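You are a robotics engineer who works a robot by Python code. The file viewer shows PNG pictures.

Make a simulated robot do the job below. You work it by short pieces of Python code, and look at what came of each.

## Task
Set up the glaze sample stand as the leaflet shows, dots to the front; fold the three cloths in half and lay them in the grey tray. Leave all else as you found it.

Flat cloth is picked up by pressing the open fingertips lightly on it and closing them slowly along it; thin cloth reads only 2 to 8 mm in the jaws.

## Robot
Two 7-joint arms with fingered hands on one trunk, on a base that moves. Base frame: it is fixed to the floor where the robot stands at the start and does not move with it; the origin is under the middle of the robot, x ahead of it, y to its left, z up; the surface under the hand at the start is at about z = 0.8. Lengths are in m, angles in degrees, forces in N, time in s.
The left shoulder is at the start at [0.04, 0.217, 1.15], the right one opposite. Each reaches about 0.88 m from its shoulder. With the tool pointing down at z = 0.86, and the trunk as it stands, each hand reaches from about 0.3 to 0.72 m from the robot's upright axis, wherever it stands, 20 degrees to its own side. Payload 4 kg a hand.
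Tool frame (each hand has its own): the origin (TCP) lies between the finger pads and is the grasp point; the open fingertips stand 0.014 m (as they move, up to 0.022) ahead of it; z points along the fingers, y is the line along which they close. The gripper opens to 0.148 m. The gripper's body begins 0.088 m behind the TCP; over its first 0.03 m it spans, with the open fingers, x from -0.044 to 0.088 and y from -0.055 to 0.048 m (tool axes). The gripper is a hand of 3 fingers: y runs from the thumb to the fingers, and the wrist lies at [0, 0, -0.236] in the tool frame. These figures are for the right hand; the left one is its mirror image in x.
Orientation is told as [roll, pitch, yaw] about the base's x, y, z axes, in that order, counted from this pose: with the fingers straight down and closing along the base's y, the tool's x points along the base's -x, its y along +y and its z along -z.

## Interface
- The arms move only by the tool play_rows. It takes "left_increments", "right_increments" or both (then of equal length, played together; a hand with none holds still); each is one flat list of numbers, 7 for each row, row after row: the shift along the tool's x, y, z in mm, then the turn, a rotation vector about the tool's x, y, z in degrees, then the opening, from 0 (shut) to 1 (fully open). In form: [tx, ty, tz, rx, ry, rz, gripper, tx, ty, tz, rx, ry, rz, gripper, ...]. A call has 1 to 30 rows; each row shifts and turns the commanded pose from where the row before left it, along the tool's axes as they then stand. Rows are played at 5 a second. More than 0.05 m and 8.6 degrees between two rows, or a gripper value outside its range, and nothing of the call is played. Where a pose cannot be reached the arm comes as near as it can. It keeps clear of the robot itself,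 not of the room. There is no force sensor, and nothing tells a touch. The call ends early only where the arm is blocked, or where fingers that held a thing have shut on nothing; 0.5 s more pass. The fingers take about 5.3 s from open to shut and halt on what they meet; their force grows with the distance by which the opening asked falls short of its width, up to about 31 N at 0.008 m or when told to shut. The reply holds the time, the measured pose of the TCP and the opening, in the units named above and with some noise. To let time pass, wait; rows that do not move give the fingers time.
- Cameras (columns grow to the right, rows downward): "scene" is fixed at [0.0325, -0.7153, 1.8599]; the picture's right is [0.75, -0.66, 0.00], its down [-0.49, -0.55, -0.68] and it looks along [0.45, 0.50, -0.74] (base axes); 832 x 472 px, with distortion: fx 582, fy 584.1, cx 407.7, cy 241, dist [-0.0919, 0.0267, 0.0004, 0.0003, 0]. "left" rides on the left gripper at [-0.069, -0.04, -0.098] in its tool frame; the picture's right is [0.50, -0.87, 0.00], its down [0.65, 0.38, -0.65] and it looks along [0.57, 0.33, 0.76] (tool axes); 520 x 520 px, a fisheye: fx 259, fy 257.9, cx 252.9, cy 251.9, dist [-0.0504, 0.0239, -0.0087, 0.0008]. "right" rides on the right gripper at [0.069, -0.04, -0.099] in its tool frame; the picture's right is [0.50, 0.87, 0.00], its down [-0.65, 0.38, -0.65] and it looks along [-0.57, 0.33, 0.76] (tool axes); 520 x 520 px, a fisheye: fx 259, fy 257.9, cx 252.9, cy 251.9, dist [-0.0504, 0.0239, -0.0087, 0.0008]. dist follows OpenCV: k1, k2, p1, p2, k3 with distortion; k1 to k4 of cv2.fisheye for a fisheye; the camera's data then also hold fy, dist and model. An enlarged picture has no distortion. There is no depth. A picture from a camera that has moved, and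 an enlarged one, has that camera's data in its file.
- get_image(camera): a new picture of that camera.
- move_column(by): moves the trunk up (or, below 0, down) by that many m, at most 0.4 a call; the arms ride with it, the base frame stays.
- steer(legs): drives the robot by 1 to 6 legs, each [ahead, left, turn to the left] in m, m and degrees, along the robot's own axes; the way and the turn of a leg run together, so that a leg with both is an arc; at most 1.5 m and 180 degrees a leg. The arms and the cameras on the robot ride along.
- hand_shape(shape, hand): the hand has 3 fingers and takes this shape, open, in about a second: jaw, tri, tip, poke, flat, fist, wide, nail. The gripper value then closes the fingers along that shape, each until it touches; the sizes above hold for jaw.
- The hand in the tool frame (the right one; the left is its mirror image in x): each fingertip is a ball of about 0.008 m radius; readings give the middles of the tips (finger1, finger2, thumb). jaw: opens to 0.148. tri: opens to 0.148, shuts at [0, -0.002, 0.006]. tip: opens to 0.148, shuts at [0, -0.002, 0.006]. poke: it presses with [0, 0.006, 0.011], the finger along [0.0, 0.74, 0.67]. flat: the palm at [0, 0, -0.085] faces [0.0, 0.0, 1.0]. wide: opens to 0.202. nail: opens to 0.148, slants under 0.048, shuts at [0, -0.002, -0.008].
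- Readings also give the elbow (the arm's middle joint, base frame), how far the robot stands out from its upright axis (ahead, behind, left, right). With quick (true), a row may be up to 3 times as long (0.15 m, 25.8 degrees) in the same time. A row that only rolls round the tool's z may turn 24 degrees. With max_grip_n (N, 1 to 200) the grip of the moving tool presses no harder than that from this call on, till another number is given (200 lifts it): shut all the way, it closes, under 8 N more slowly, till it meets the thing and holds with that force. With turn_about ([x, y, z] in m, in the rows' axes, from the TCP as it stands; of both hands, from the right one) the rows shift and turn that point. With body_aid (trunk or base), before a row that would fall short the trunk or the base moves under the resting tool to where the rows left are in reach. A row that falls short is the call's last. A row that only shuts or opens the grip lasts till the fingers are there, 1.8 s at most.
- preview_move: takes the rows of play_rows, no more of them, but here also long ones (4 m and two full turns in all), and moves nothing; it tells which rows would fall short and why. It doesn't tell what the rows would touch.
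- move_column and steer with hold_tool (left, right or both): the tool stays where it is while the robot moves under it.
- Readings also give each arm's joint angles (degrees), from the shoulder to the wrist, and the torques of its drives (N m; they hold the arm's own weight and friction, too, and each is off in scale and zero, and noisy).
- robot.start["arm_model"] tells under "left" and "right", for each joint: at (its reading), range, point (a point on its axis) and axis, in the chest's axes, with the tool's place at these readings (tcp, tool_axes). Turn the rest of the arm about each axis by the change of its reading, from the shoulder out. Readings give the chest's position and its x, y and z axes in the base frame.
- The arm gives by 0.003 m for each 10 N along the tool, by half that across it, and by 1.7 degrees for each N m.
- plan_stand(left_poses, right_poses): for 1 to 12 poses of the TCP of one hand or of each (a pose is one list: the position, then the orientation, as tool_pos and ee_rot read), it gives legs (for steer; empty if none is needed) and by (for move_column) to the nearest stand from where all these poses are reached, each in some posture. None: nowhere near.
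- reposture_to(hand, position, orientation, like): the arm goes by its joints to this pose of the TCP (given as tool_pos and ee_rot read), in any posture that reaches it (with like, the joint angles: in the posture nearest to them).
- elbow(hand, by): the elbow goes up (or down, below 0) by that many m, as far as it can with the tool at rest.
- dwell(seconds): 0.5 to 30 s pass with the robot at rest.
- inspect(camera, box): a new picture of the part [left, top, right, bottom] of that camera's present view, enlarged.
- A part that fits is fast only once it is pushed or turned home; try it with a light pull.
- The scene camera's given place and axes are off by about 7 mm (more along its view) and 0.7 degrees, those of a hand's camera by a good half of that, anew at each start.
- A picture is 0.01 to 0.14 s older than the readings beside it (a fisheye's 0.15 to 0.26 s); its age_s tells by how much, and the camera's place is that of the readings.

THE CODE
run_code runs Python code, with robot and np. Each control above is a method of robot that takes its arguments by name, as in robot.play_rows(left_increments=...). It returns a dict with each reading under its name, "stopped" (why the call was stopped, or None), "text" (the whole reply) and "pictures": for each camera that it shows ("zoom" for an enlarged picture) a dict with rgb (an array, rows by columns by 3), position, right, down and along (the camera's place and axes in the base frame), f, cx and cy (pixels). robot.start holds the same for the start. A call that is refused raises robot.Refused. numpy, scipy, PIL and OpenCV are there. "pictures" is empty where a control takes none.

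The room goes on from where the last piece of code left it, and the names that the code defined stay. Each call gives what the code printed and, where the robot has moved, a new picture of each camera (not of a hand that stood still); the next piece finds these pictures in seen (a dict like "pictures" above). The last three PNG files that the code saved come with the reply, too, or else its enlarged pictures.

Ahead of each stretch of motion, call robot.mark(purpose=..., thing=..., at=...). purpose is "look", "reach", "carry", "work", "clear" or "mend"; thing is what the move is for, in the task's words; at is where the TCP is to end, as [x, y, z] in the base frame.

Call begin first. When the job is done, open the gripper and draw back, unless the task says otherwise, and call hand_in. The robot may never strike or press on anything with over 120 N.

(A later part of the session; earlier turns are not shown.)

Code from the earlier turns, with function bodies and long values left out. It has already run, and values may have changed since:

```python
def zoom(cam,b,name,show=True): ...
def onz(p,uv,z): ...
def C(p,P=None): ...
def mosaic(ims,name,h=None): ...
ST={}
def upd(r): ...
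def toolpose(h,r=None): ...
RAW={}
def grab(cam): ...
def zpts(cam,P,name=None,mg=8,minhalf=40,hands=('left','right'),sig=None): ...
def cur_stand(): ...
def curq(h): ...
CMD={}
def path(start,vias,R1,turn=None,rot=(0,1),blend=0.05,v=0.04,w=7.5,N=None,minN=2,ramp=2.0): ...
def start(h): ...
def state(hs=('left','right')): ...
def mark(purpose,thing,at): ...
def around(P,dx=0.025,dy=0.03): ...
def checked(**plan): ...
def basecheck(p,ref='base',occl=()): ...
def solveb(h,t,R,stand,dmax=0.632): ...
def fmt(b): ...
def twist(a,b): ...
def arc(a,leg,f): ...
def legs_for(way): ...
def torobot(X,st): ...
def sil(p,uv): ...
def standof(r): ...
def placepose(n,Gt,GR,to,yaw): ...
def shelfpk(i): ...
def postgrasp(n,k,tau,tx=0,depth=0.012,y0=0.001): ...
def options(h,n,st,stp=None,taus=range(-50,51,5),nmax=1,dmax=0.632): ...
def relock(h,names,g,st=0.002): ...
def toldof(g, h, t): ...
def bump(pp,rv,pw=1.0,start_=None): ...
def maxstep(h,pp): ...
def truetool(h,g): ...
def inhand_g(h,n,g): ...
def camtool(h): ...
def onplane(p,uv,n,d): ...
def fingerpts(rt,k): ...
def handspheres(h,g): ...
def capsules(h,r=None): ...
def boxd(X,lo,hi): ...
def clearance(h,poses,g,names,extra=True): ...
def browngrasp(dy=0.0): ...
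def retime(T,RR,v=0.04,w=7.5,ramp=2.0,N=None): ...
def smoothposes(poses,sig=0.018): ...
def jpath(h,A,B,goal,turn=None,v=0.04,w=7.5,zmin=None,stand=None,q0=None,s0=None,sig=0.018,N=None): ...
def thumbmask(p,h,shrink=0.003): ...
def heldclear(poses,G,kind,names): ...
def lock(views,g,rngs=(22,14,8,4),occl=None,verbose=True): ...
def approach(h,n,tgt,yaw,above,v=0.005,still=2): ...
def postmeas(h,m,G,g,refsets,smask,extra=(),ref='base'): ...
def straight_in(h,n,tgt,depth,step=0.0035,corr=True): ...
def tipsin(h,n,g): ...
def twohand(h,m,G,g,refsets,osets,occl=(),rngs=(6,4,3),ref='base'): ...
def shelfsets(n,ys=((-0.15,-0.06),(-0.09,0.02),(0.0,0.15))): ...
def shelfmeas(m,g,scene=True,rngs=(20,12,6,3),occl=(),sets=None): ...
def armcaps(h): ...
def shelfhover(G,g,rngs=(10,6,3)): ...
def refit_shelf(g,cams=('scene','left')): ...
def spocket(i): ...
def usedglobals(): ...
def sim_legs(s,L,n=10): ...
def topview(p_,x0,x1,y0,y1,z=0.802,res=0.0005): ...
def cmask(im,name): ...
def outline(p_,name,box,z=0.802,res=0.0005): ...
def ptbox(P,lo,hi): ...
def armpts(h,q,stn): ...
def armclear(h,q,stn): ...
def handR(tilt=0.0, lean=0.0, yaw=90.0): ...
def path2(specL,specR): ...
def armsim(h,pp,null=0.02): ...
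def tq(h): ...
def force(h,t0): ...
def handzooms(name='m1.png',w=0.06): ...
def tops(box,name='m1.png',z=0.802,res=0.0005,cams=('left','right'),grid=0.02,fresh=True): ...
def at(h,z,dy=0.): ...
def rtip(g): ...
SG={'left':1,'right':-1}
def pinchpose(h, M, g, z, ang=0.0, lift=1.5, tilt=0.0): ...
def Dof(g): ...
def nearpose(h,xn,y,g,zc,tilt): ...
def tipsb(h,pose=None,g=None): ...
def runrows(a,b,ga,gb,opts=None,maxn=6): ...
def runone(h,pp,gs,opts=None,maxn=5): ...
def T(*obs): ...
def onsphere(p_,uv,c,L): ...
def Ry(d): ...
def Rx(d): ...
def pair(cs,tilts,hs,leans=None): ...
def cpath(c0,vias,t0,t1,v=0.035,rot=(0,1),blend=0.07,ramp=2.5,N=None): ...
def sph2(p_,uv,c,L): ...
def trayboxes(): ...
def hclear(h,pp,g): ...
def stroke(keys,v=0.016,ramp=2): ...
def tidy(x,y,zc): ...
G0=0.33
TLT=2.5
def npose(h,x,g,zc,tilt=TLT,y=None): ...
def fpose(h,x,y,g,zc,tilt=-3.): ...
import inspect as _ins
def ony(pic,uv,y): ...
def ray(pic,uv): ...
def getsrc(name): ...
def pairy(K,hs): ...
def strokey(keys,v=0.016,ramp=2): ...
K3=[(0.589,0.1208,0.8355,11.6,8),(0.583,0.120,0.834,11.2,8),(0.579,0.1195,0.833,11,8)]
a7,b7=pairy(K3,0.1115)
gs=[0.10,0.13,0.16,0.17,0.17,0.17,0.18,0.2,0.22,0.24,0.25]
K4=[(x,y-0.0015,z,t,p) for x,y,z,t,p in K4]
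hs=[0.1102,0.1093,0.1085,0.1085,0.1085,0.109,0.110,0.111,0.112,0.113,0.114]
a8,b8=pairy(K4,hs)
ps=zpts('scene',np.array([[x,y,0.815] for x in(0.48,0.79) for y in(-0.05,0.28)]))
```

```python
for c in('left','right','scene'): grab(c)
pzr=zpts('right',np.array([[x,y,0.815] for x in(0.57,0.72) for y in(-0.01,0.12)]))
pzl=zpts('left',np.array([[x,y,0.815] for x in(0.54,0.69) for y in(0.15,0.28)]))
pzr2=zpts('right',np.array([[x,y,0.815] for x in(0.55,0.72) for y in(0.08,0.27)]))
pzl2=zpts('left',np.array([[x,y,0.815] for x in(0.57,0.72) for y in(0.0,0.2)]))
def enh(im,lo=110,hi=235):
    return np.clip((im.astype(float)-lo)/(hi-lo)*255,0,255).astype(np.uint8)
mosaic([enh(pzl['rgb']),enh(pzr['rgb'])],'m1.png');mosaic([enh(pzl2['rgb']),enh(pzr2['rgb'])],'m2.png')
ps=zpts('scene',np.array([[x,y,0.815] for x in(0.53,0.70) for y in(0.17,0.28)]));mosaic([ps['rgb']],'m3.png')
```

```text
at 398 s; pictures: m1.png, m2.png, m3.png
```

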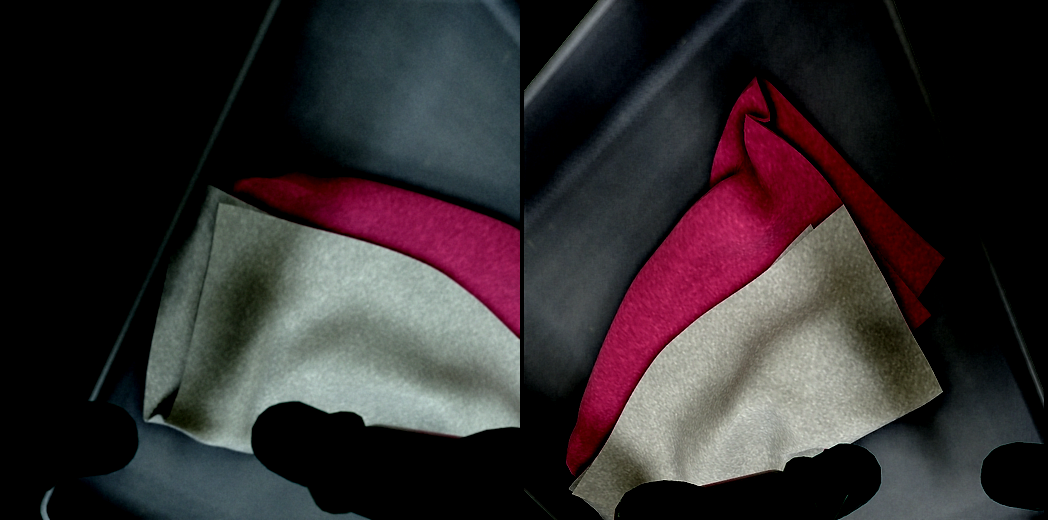

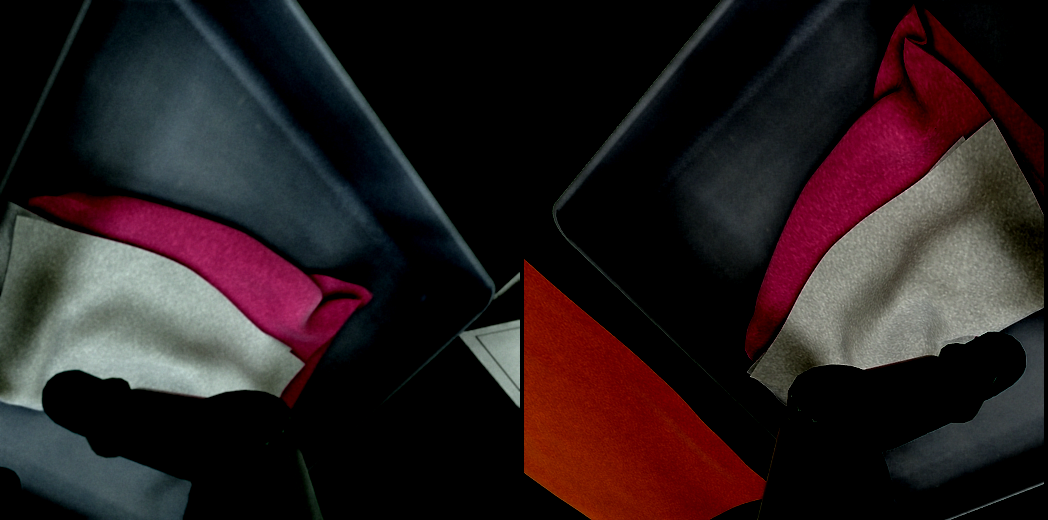

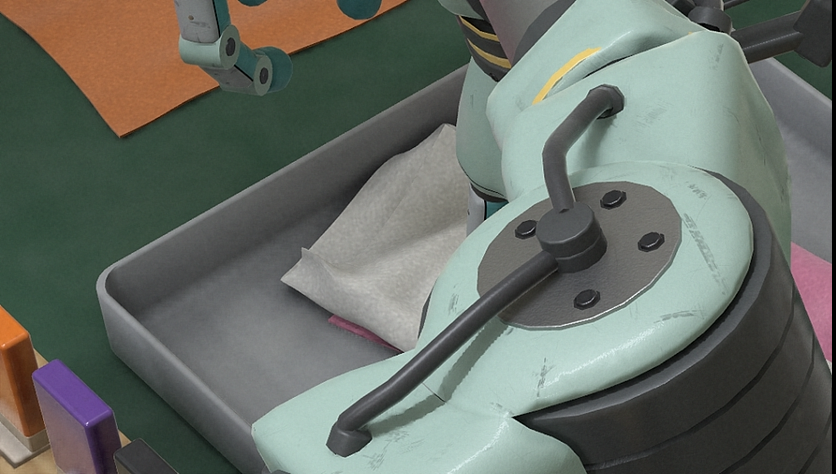

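```python
ims=tops((0.50,0.88,0.30,0.70),'m1.png',cams=('scene','left'))
print(cur_stand(), legs_for([cur_stand()[:3],(-0.010,0.455,0)]))
print(getsrc('legs_for'), getsrc('upd'))
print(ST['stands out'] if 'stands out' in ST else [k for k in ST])
```

```text
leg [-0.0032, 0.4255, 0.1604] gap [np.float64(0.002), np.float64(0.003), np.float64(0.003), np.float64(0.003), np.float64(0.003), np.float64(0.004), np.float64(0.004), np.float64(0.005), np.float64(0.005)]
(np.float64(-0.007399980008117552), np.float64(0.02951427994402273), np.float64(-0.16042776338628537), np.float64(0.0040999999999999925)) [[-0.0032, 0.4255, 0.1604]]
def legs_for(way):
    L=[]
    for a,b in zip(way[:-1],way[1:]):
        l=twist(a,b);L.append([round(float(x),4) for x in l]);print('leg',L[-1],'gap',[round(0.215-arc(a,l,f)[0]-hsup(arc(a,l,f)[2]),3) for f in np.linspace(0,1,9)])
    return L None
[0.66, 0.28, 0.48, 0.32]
at 398 s; pictures: m1.png
```

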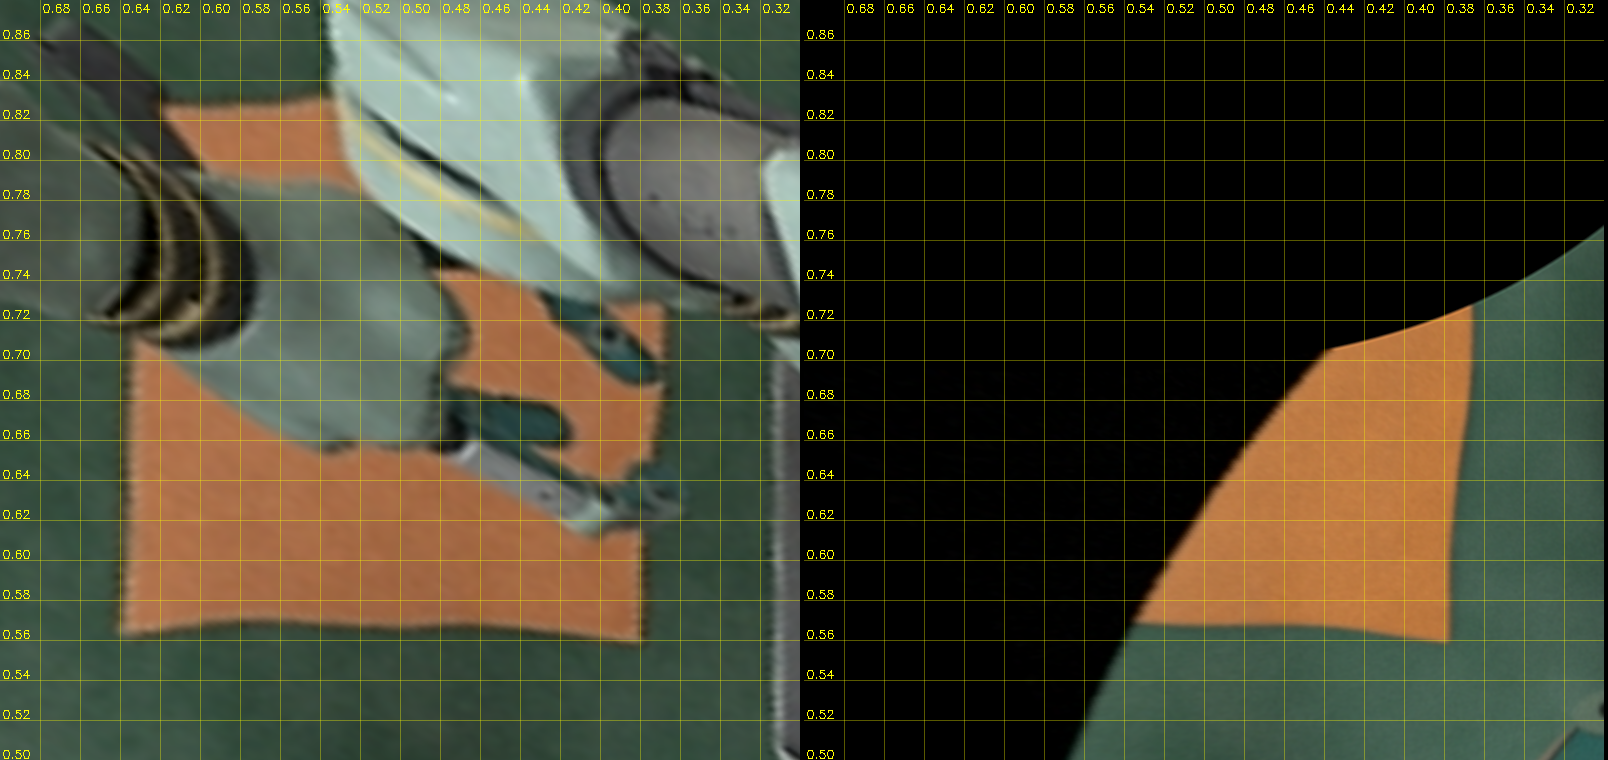

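```python
L=legs_for([cur_stand()[:3],(-0.028,0.455,0)])
mark('reach','orange cloth',toolpose('left')[0]+[-0.02,0.425,0])
upd(robot.steer(legs=L));CMD.clear()
state()
tops((0.48,0.88,0.30,0.70),'m1.png')
ps=zpts('scene',np.array([[x,y,0.815] for x in(0.52,0.77) for y in(-0.04,0.28)]));mosaic([ps['rgb']],'m2.png')
ps2=zpts('scene',np.array([[x,y,0.815] for x in(0.57,0.72) for y in(-0.01,0.08)]));mosaic([ps2['rgb']],'m3.png')
```

```text
leg [-0.0212, 0.4255, 0.1604] gap [np.float64(0.002), np.float64(0.005), np.float64(0.007), np.float64(0.01), np.float64(0.012), np.float64(0.015), np.float64(0.018), np.float64(0.02), np.float64(0.023)]
left [0.5558 0.6593 0.955 ] [-10.1, -7.2, 61.9] open 0.0371 q [105.4, 36.0, -108.0, 93.2, -115.8, 89.2, 1.8] elbow [0.315, 0.858, 1.228]
   tips [[-22.7, 13.8, 5.5], [23.8, 13.5, 5.7], [-0.4, -25.6, 6.4]] tq [26.58, -1.62, 6.29, -0.86, -0.19, -0.21, -0.17]
right [0.5597 0.4315 0.9546] [-9.6, 7.5, 120.4] open 0.0357 q [102.1, 10.6, -103.5, 79.9, -116.1, 93.0, 10.0] elbow [0.368, 0.194, 1.224]
   tips [[23.9, 12.9, 5.7], [-23.2, 12.7, 6.1], [-0.5, -25.7, 6.4]] tq [19.3, -0.86, 4.24, -2.01, -0.09, 0.32, 0.12]
t 401.6 base [-0.0293, 0.4531, -0.0] chest [-0.0231, 0.4519, 1.1533] stopped None
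at 402 s; pictures: scene, right, left, m1.png, m2.png, m3.png
```

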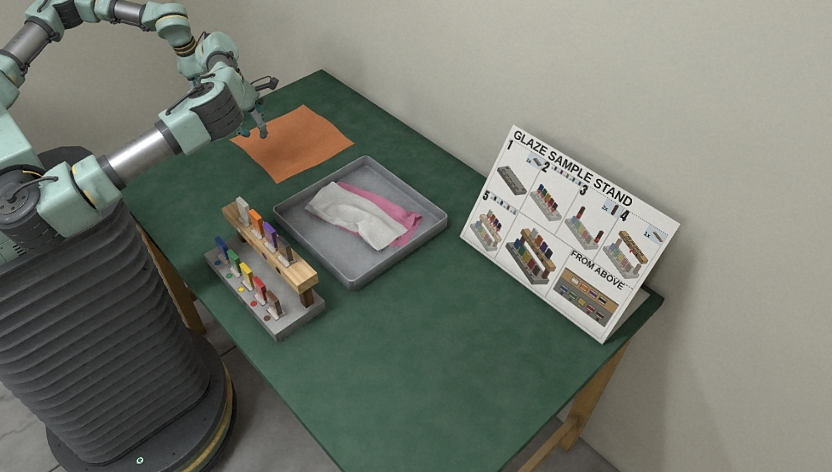

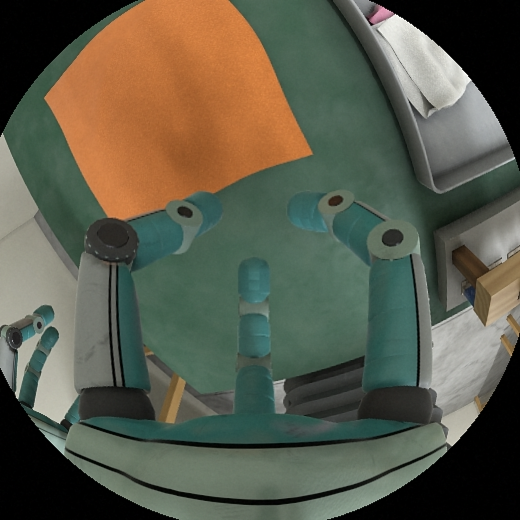

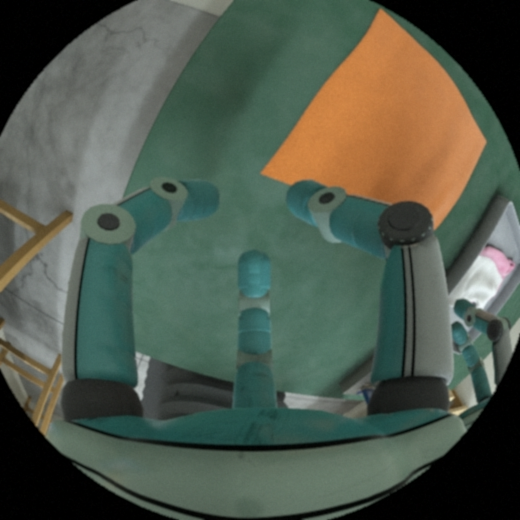

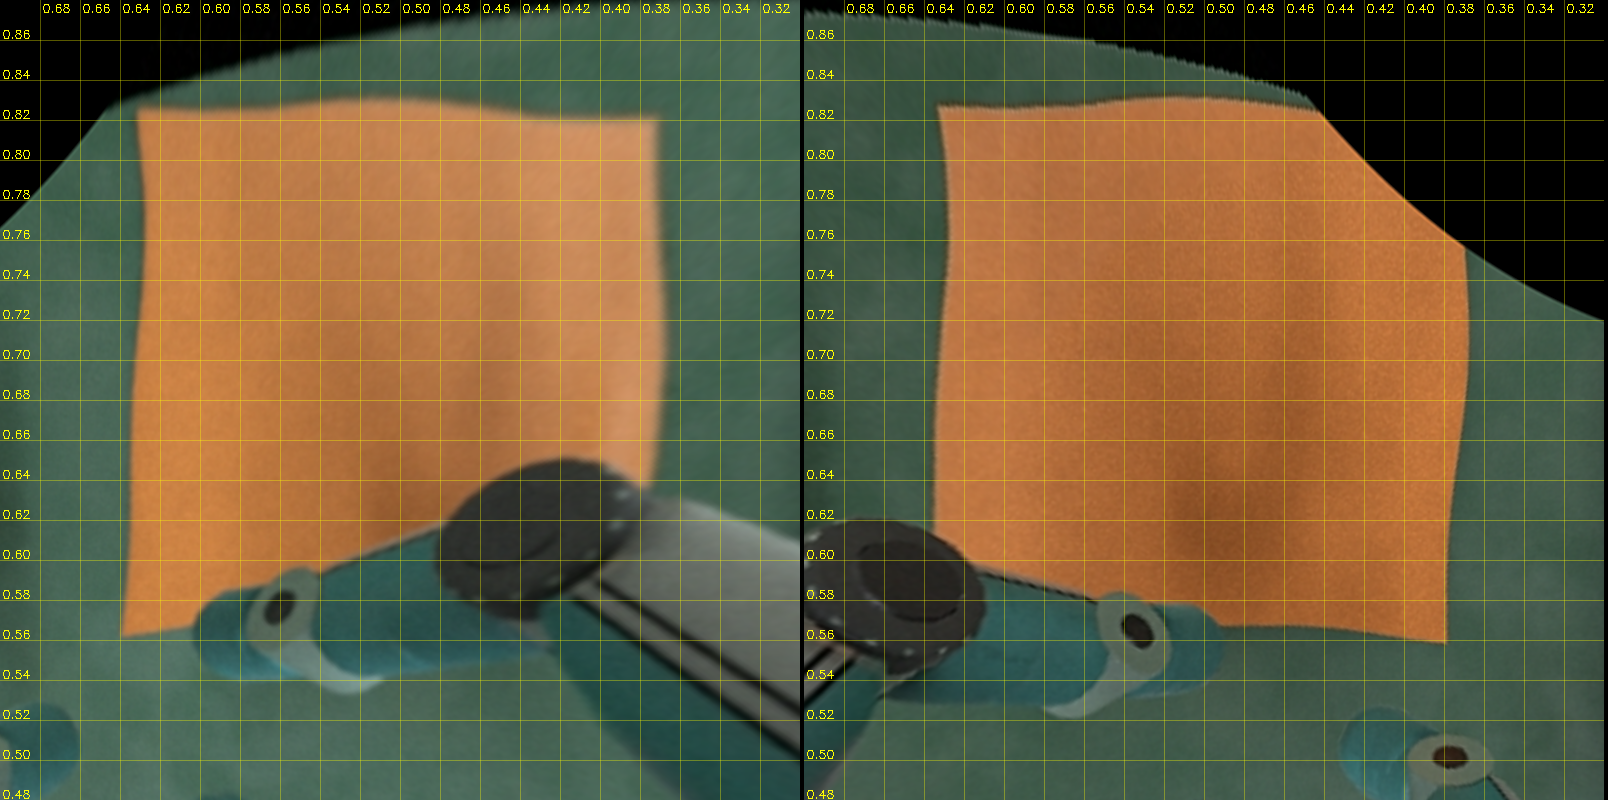

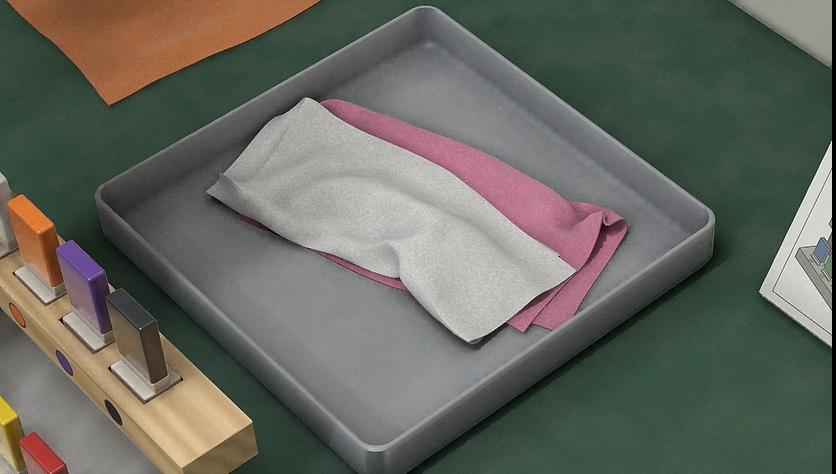

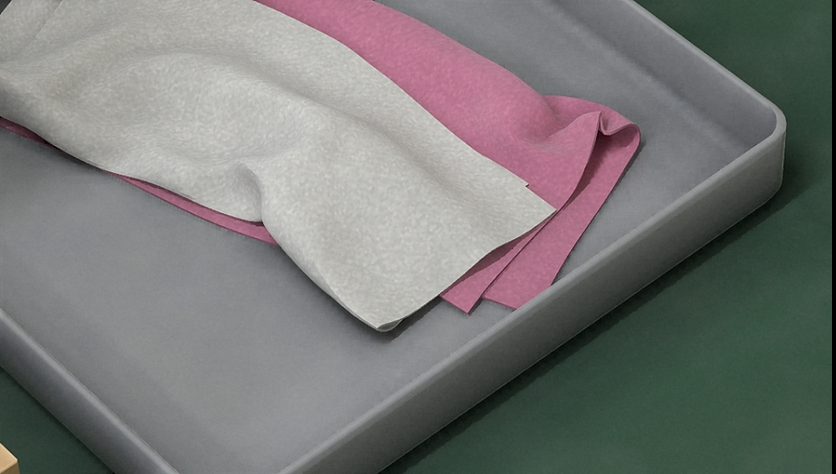

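```python
YD={'left':0.606,'right':0.404};XD={'left':0.582,'right':0.579}
sp={}
for h in('left','right'):
    tg=npose(h,XD[h],G0,0.8125,tilt=6,y=YD[h])
    sp[h]=dict(p0=start(h),vias=[tg[0]+[0,0,0.035],tg[0]],R1=tg[1])
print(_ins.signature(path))
P={h:path(start(h),sp[h]['vias'],sp[h]['R1'],rot=(0,0.7),blend=0.03,v=0.028,ramp=3,N=None) for h in sp}
n=max(len(P[h]) for h in P);P={h:path(start(h),sp[h]['vias'],sp[h]['R1'],rot=(0,0.7),blend=0.03,v=0.028,ramp=3,N=n) for h in sp}
dxs=np.cumsum([0.002,0.005,0.009,0.012,0.014,0.014,0.014,0.013,0.011,0.007,0.004])
for h in P:
    P[h]+= [npose(h,XD[h],G0,z,tilt=6,y=YD[h]) for z in(0.8095,0.8080)]
    P[h]+= [npose(h,XD[h]-d,G0,0.8080,tilt=6,y=YD[h]) for d in dxs]
    P[h]+= [npose(h,XD[h]-dxs[-1]+dx,G0,z,tilt=t,y=YD[h]) for dx,z,t in((0,0.812,6),(0.002,0.819,5.5),(0.012,0.826,5),(0.03,0.830,4.5))]
    print(h,len(P[h]),armsim(h,P[h],0.0),hclear(h,P[h],G0),P[h][n-1][0],P[h][-1][0])
print(dxs[-1],n)
gs=list(np.minimum(G0,0.25+0.02*(np.arange(len(P['left']))+1)))
```

```text
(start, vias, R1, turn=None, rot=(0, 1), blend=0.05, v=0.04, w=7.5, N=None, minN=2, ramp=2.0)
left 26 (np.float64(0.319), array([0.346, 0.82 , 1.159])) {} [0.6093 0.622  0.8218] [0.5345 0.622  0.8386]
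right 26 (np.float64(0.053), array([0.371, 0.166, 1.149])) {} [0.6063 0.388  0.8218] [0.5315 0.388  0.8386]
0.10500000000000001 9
at 402 s; pictures: none, as the robot has not moved
```

```python
mark('reach','orange cloth',P['left'][n+1][0])
a,b=P['left'],P['right']
print(runrows(a,b,gs,gs,dict(max_grip_n=10),maxn=1))
state();print(armclear('right',curq('right'),cur_stand()))
tops((0.42,0.80,0.32,0.68),'m1.png')
```

```text
True
left [0.535  0.6216 0.8377] [-3.3, -3.5, 60.1] open 0.0483 q [92.7, 29.8, -109.3, 88.0, -116.3, 84.0, 4.9] elbow [0.343, 0.822, 1.16] err [ 0.5 -0.4 -0.9] [-0.12 -0.11  0.05]
   tips [[-27.6, 16.4, 6.1], [27.9, 15.9, 6.4], [0.4, -32.1, 6.0]] tq [27.17, -0.84, 6.61, -0.23, 0.02, -0.17, -0.17]
right [0.5326 0.3879 0.8382] [-3.1, 3.5, 120.0] open 0.0473 q [91.2, 15.5, -107.0, 81.7, -116.8, 86.9, 11.4] elbow [0.37, 0.163, 1.153] err [ 1.1 -0.1 -0.4] [0.02 0.07 0.04]
   tips [[28.0, 15.8, 6.1], [-28.0, 16.8, 6.6], [0.2, -31.7, 6.8]] tq [18.11, -1.52, 4.7, -1.17, 0.06, 0.35, 0.08]
t 408.1 base [-0.0293, 0.4531, -0.0] chest [-0.023, 0.4505, 1.1533] stopped None
0.08296759907101194
at 408 s; pictures: scene, right, left, m1.png
```

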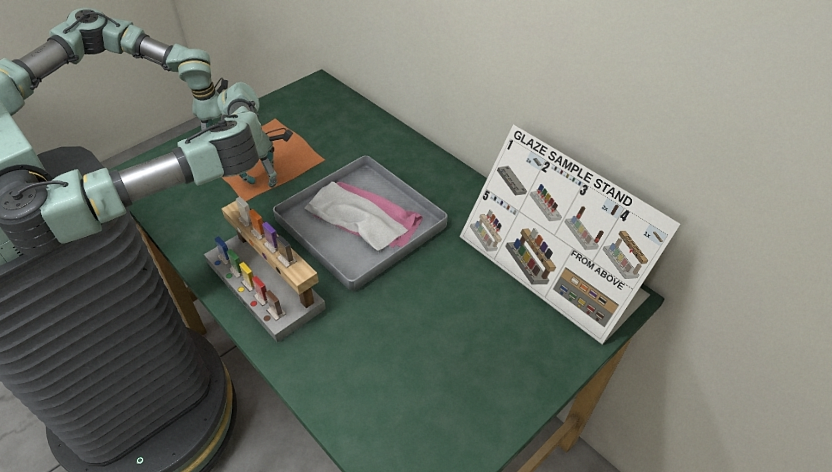

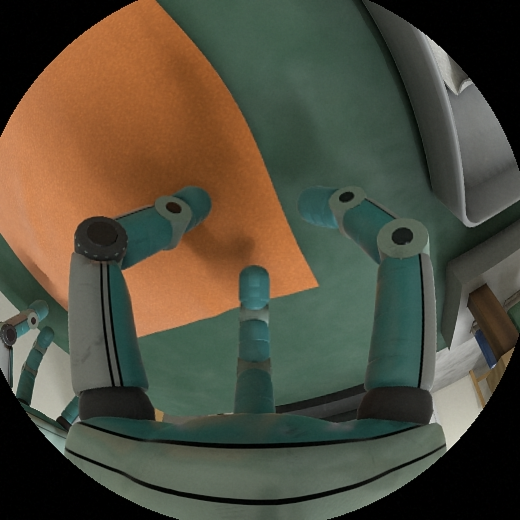

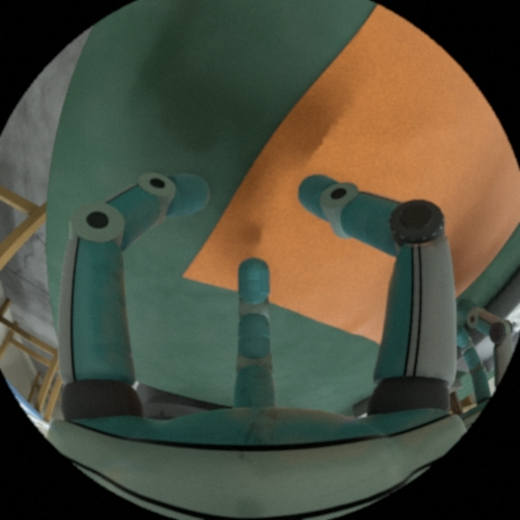

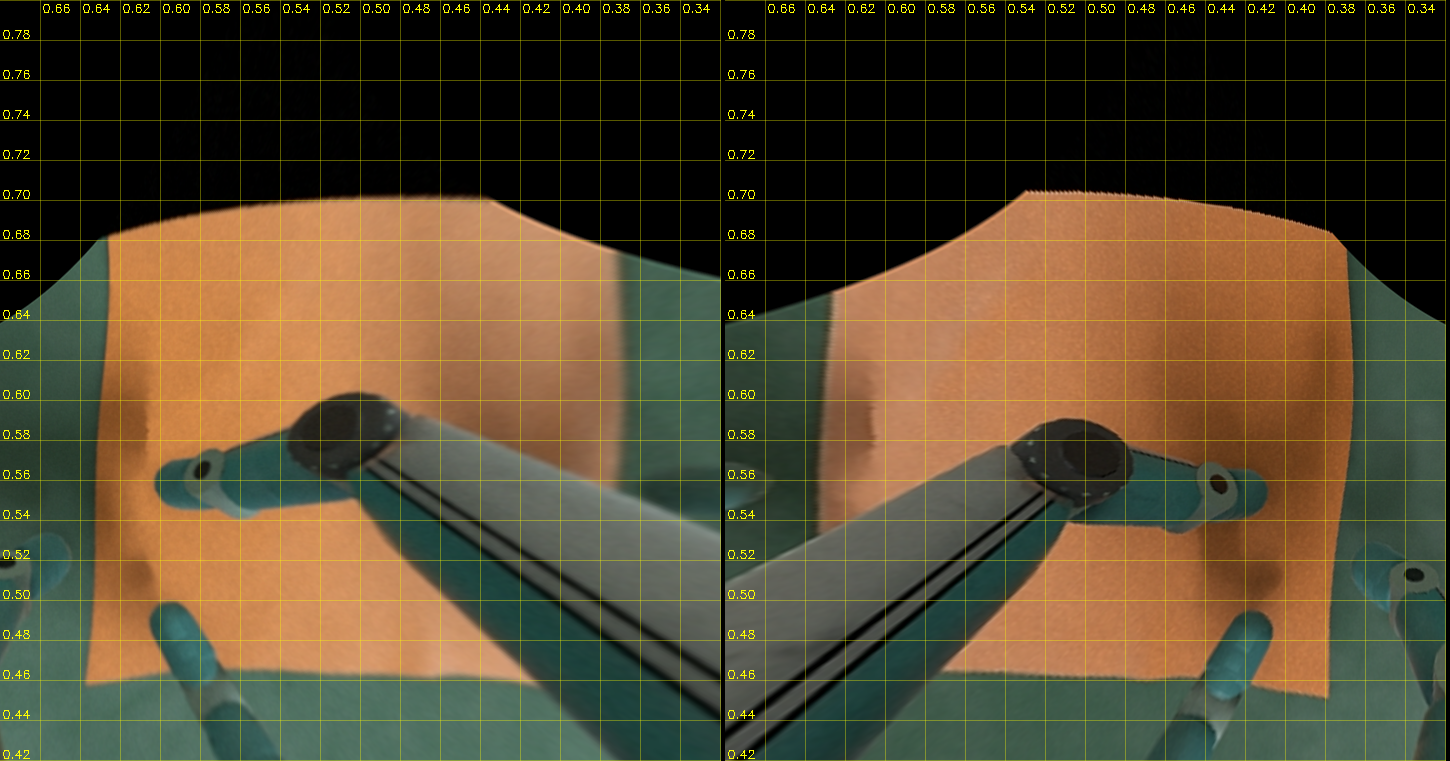

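```python
YO={'left':0.612,'right':0.389};XO={'left':0.559,'right':0.551}
P={}
for h in('left','right'):
    x0=XD[h]-dxs[-1]+0.03
    P[h]=[npose(h,x0+(XO[h]-x0)*f,G0,z,tilt=4.5+(TLT-4.5)*f,y=YD[h]+(YO[h]-YD[h])*f) for f,z in((0.2,0.8295),(0.5,0.827),(0.8,0.822),(0.96,0.816),(1,0.8115),(1,0.8088),(1,0.8080))]
    P[h]+=[npose(h,XO[h]+d,G0,0.8080,y=YO[h]) for d in np.cumsum([0.002,0.004,0.005,0.006,0.006,0.005,0.003,0.002])]
    print(h,armsim(h,P[h],0.0),hclear(h,P[h],G0),P[h][-1][0])
mark('reach','orange cloth',P['left'][-1][0])
a,b=P['left'],P['right'];gs=[G0]*len(a)
print(runrows(a,b,gs,gs,dict(max_grip_n=10),maxn=1))
state();print(armclear('right',curq('right'),cur_stand()),tipsb('left'),tipsb('right'))
handzooms('m2.png')
tops((0.44,0.76,0.32,0.68),'m1.png')
```

```text
left (np.float64(0.34), array([0.37 , 0.744, 1.126])) {} [0.6198 0.628  0.8156]
right (np.float64(0.051), array([0.376, 0.228, 1.12 ])) {} [0.6118 0.373  0.8156]
True
left [0.6196 0.627  0.8168] [-1.4, -2.5, 60.1] open 0.0483 q [87.7, 17.4, -108.7, 52.9, -107.5, 85.5, -19.4] elbow [0.368, 0.748, 1.13] err [-0.2 -1.   1.2] [-0.03  0.04  0.1 ]
   tips [[-27.6, 16.4, 6.1], [27.8, 14.8, 5.6], [0.4, -32.1, 6.0]] tq [29.68, -0.73, 4.39, -1.4, -0.5, -0.64, -0.05]
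right [0.6121 0.3734 0.8172] [-1.4, 2.3, 120.2] open 0.0462 q [86.7, 5.9, -107.2, 47.8, -108.9, 87.7, -14.0] elbow [0.376, 0.224, 1.124] err [0.3 0.4 1.6] [0.21 0.14 0.2 ]
   tips [[28.0, 15.8, 6.1], [-25.8, 14.1, 5.7], [0.2, -31.7, 6.8]] tq [19.33, -1.39, 2.8, -2.59, -0.28, -0.01, 0.0]
t 411.7 base [-0.0293, 0.4531, -0.0] chest [-0.0243, 0.4504, 1.1533] stopped None
0.055105617825186956 [[0.6194 0.6592 0.8115]
 [0.5932 0.6105 0.8096]
 [0.6475 0.6108 0.8116]] [[0.6128 0.3411 0.8118]
 [0.5872 0.3885 0.8101]
 [0.6399 0.389  0.8112]]
at 412 s; pictures: scene, right, left, m2.png, m1.png
```

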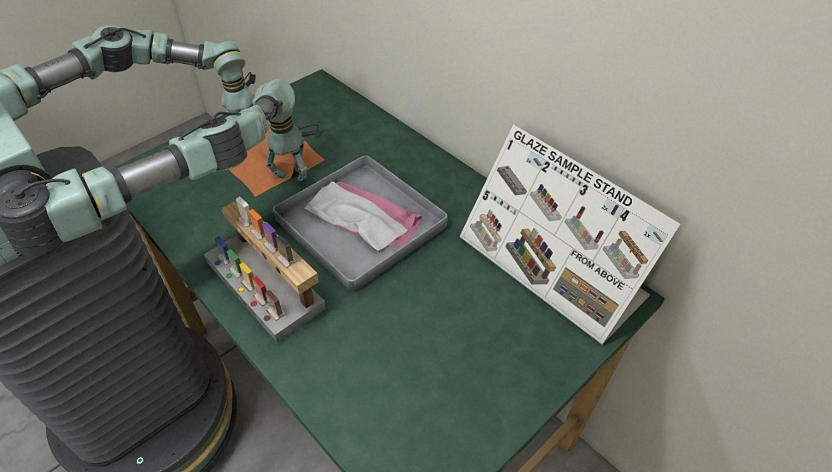

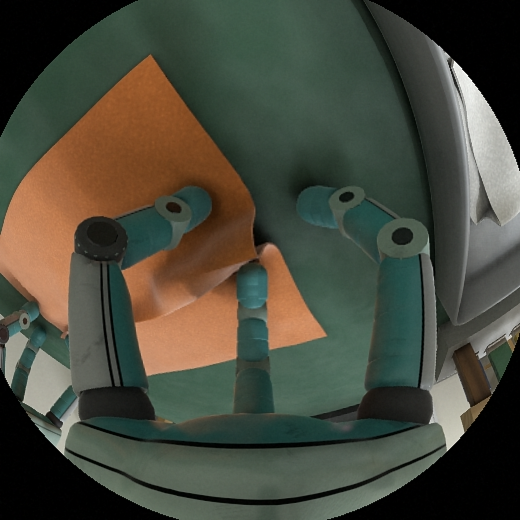

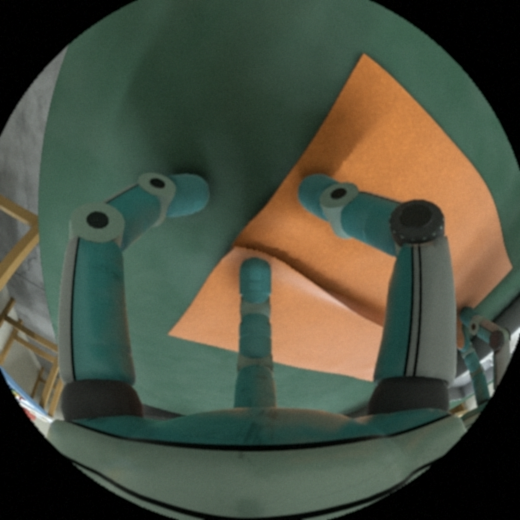

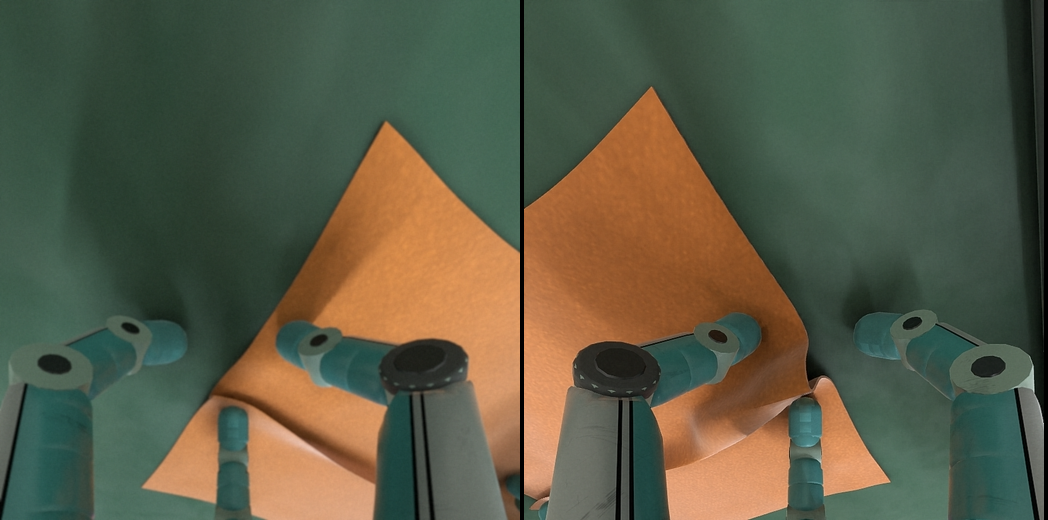

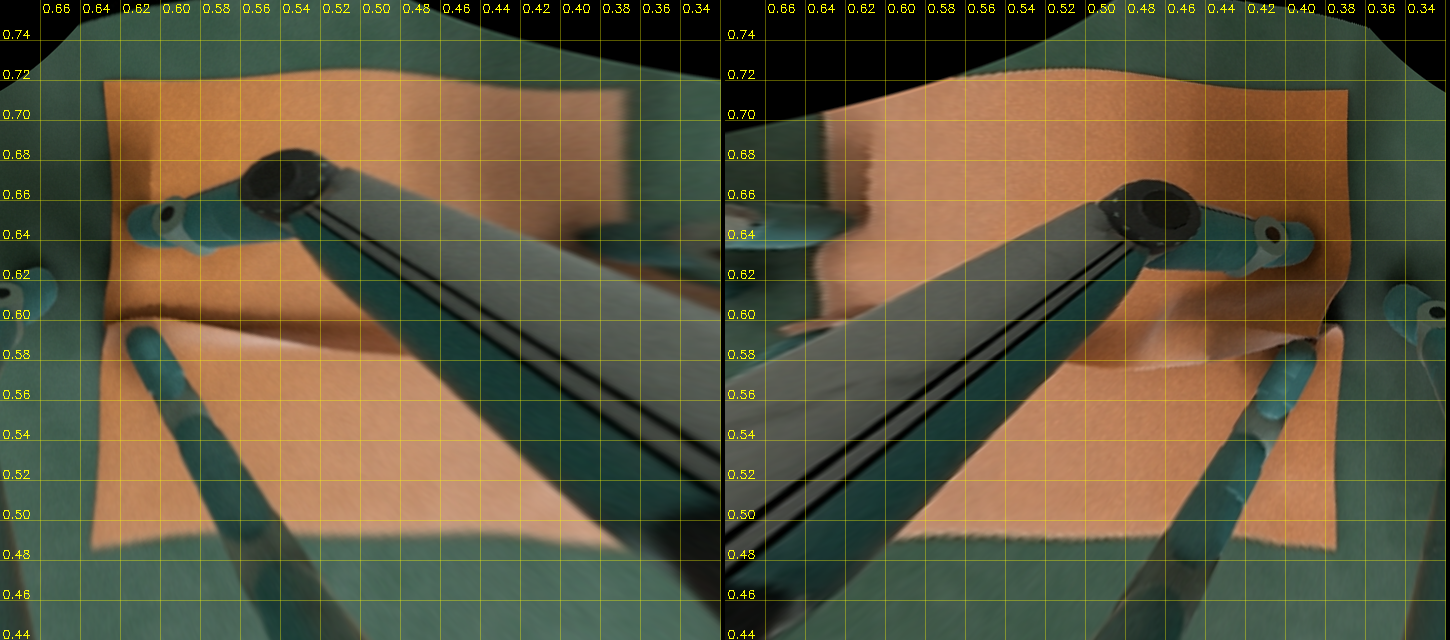

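```python
gs=np.r_[np.arange(0.30,0.07,-0.03),0,0,0,0];es=gs.copy();es[-4:]=[0.05,0.02,0,0]
fs=(0.33-es)/0.33
P={h:[npose(h,XO[h]+0.033+0.006*f,g,0.8078-0.0013*f**2,tilt=TLT*(1-0.6*f),y=YO[h]-SG[h]*0.002*f) for g,f in zip(es,fs)] for h in('left','right')}
for h in P: print(h,start(h)[0].round(4),P[h][0][0].round(4),P[h][-1][0].round(4))
mark('reach','orange cloth',P['left'][-1][0])
print(runrows(P['left'],P['right'],list(gs),list(gs),dict(max_grip_n=10)))
state();print(tipsb('left'),tipsb('right'))
handzooms('m2.png')
tops((0.44,0.76,0.32,0.68),'m1.png')
```

```text
left [0.6198 0.628  0.8156] [0.6184 0.6267 0.8153] [0.6048 0.6138 0.8127]
right [0.6118 0.373  0.8156] [0.6104 0.3743 0.8153] [0.5968 0.3872 0.8127]
True
left [0.606  0.6143 0.8155] [-0.1, -1.9, 59.9] open 0.0046 q [88.0, 17.2, -109.0, 55.8, -107.7, 86.5, -17.0] elbow [0.368, 0.746, 1.132] err [1.2 0.5 2.8] [ 0.1  -0.04 -0.09]
   tips [[-5.5, 0.6, 5.9], [9.9, 5.0, 5.0], [0.3, -8.9, 3.7]] tq [27.92, -1.61, 4.86, -0.95, 0.14, -0.46, -0.2]
right [0.5987 0.3862 0.8158] [-0.2, 1.6, 120.1] open 0.0035 q [86.7, 5.3, -107.4, 49.8, -108.8, 88.7, -12.0] elbow [0.376, 0.227, 1.124] err [ 1.9 -1.   3.1] [0.21 0.03 0.09]
   tips [[6.8, 4.2, 6.7], [-8.6, 6.6, 5.9], [0.0, -9.9, 5.2]] tq [14.96, -2.87, 1.66, -0.86, 0.35, 0.27, 0.08]
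t 414.7 base [-0.0294, 0.4531, -0.0] chest [-0.0249, 0.4504, 1.1533] stopped None
[[0.6083 0.6195 0.8098]
 [0.5968 0.6084 0.8102]
 [0.6136 0.6097 0.8118]] [[0.5986 0.3781 0.8093]
 [0.5888 0.3902 0.8096]
 [0.6074 0.391  0.8106]]
at 415 s; pictures: scene, right, left, m2.png, m1.png
```

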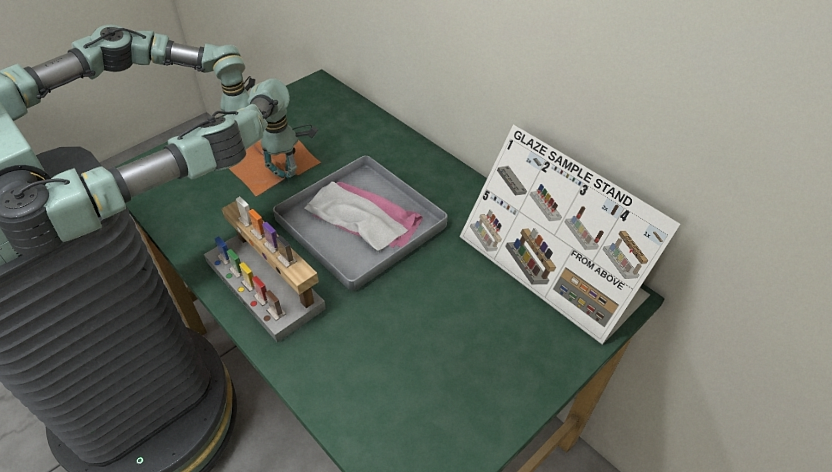

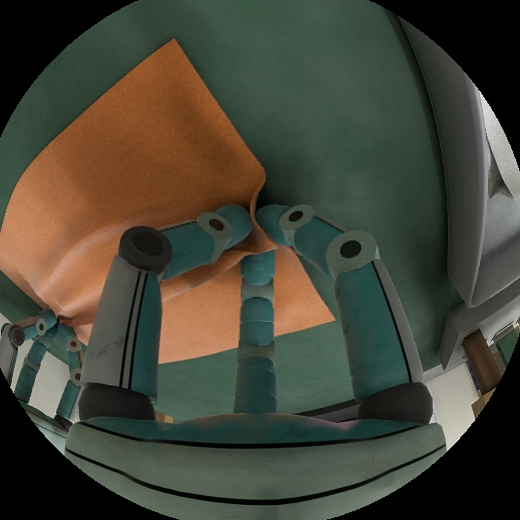

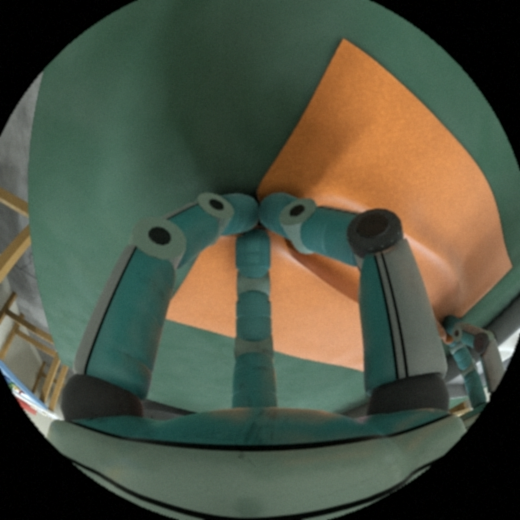

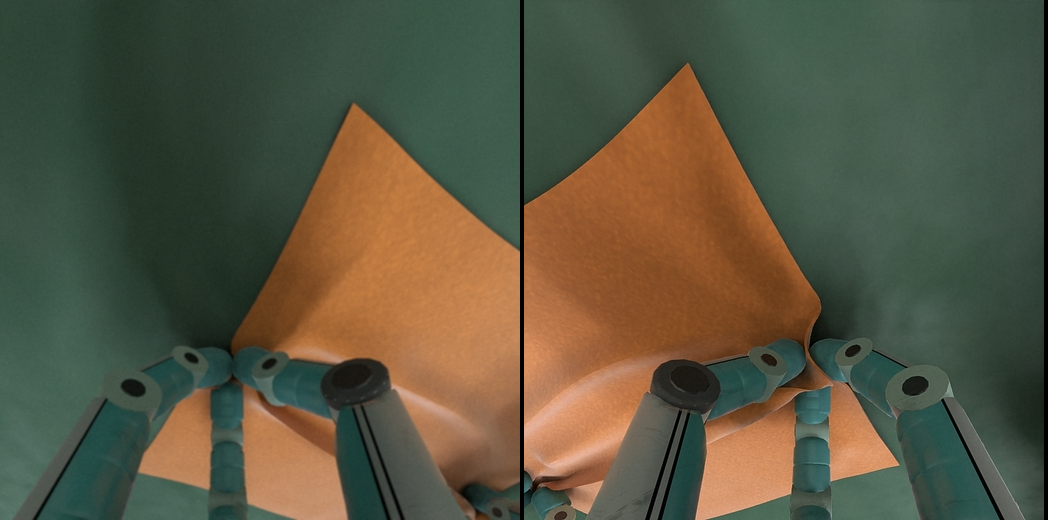

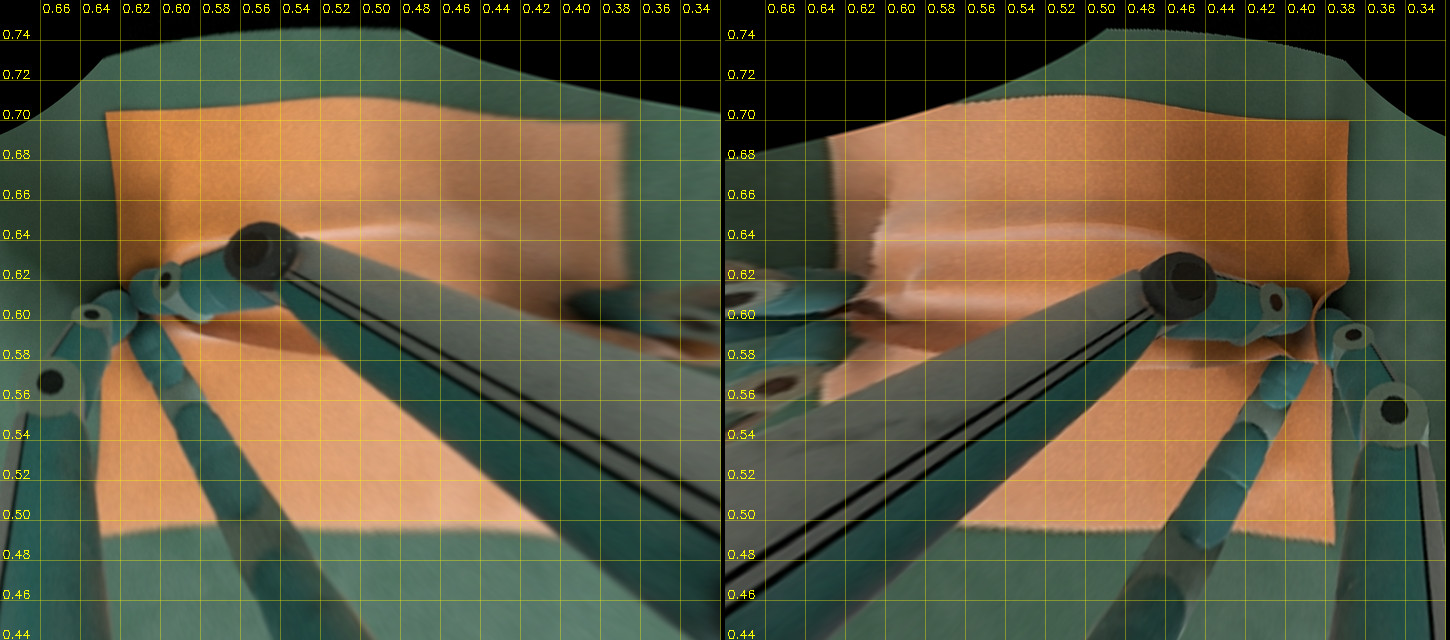

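```python
tL,RL=start('left');tR,RR=start('right');RB={'left':RL,'right':RR}
c0=(tL+tR)/2;hs0=(tL[1]-tR[1])/2;dxh=(tL[0]-tR[0])/2;print(c0,hs0,dxh)
dz=np.cumsum([0.002,0.002,0.003,0.004,0.006,0.008,0.011,0.014,0.017,0.019,0.02,0.02,0.02,0.018,0.015,0.011,0.005])
f=np.clip((dz-0.06)/(dz[-1]-0.06),0,1);f=f*f*(3-2*f)
K=[(c0[0]+0.02*k,c0[1],c0[2]+z,14*k,-np.degrees(dxh/hs0)*(1-k)) for z,k in zip(dz,f)]
hs=np.interp(dz,[0.005,0.04],[hs0,0.1125])
a,b=pair([k[:3] for k in K],[k[3] for k in K],hs)
a=[(t+[dxh*(1-k),0,0],R) for (t,R),k in zip(a,f)];b=[(t-[dxh*(1-k),0,0],R) for (t,R),k in zip(b,f)]
for h,pp in(('left',a),('right',b)): print(h,armsim(h,pp,0.0),pp[0][0].round(4),pp[-1][0].round(4))
mark('work','orange cloth',a[-1][0])
print(runrows(a,b,[0]*len(a),[0]*len(a),dict(max_grip_n=10),maxn=1))
state()
```

```text
[0.6008 0.5005 0.8127] 0.1133382504806836 0.0040000000000000036
left (np.float64(0.353), array([0.345, 0.785, 1.247])) [0.6048 0.6138 0.8147] [0.6208 0.613  1.0077]
right (np.float64(0.053), array([0.363, 0.196, 1.244])) [0.5968 0.3872 0.8147] [0.6208 0.388  1.0077]
True
left [0.6215 0.6124 1.0071] [-12.2, -8.6, 61.0] open 0.0038 q [107.7, 24.0, -107.0, 73.6, -111.2, 91.3, -8.5] elbow [0.343, 0.788, 1.251] err [ 0.7 -0.6 -0.6] [-0.02  0.18 -0.09]
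   tips [[-5.9, 0.0, 7.5], [9.1, 4.3, 4.3], [-0.5, -8.8, 3.8]] tq [30.37, -1.64, 6.38, -2.28, -0.04, -0.12, -0.21]
right [0.6216 0.3876 1.007 ] [-12.5, 8.5, 118.9] open 0.0032 q [106.3, 11.3, -105.2, 66.7, -111.5, 92.7, -3.2] elbow [0.362, 0.189, 1.249] err [ 0.8 -0.4 -0.7] [ 0.25 -0.03  0.04]
   tips [[6.8, 4.2, 6.7], [-8.6, 6.6, 5.9], [0.0, -9.9, 5.2]] tq [20.14, -0.14, 4.34, -1.77, -0.01, 0.34, 0.11]
t 418.6 base [-0.0293, 0.4531, -0.0] chest [-0.0229, 0.4504, 1.1533] stopped None
at 419 s; pictures: scene, right, left
```

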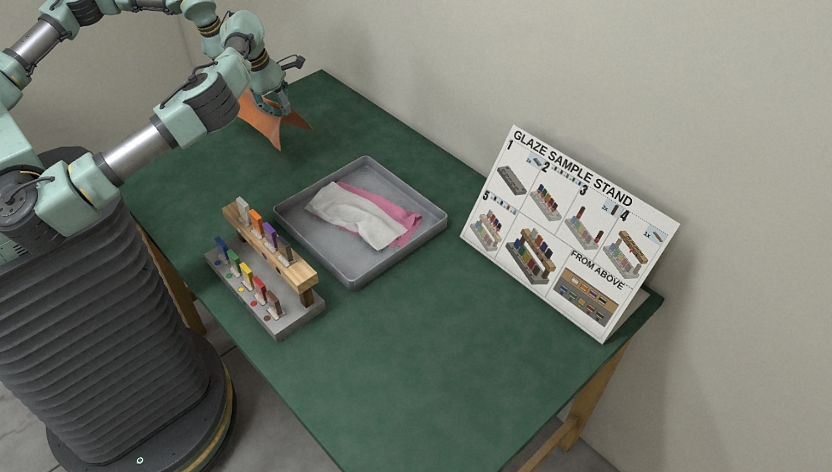

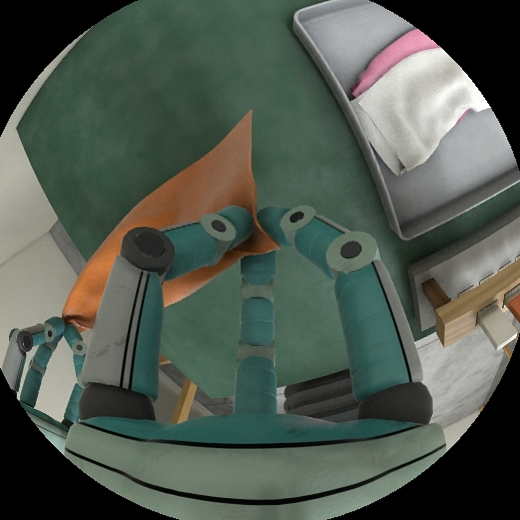

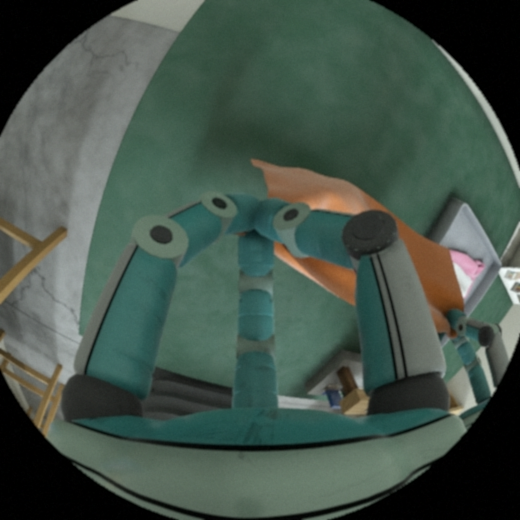

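```python
for c in('left','right','scene'): grab(c)
ps=zpts('scene',np.array([[x,y,z] for x in(0.56,0.70) for y in(0.36,0.64) for z in(0.87,1.0)]))
pl=zoom('left',[200,110,470,380],'m3');pl['cam']='left';pz=zoom('right',[60,80,330,350],'m3');pz['cam']='right'
mosaic([pl['rgb'],pz['rgb']],'m1.png');mosaic([ps['rgb']],'m2.png')
print('leaflet bottom-left',onz(C(RAW['scene']),(461,237),0.801),'bottom-right',onz(C(RAW['scene']),(604,343),0.801))
for z in(0.95,1.0,1.05): print('top-left',z,onz(C(RAW['scene']),(514,125),z))
```

```text
m3 1.15 times; it has an f, cx and cy of its own (520, 520, 3)
m3 1.21 times; it has an f, cx and cy of its own (520, 520, 3)
leaflet bottom-left [[ 0.7847 -0.0908  0.801 ]] bottom-right [[ 0.7899 -0.51    0.801 ]]
top-left 0.95 [[ 1.0613 -0.0007  0.95  ]]
top-left 1.0 [[ 1.0046 -0.0401  1.    ]]
top-left 1.05 [[ 0.9479 -0.0796  1.05  ]]
at 421 s; pictures: m3.png, m1.png, m2.png
```

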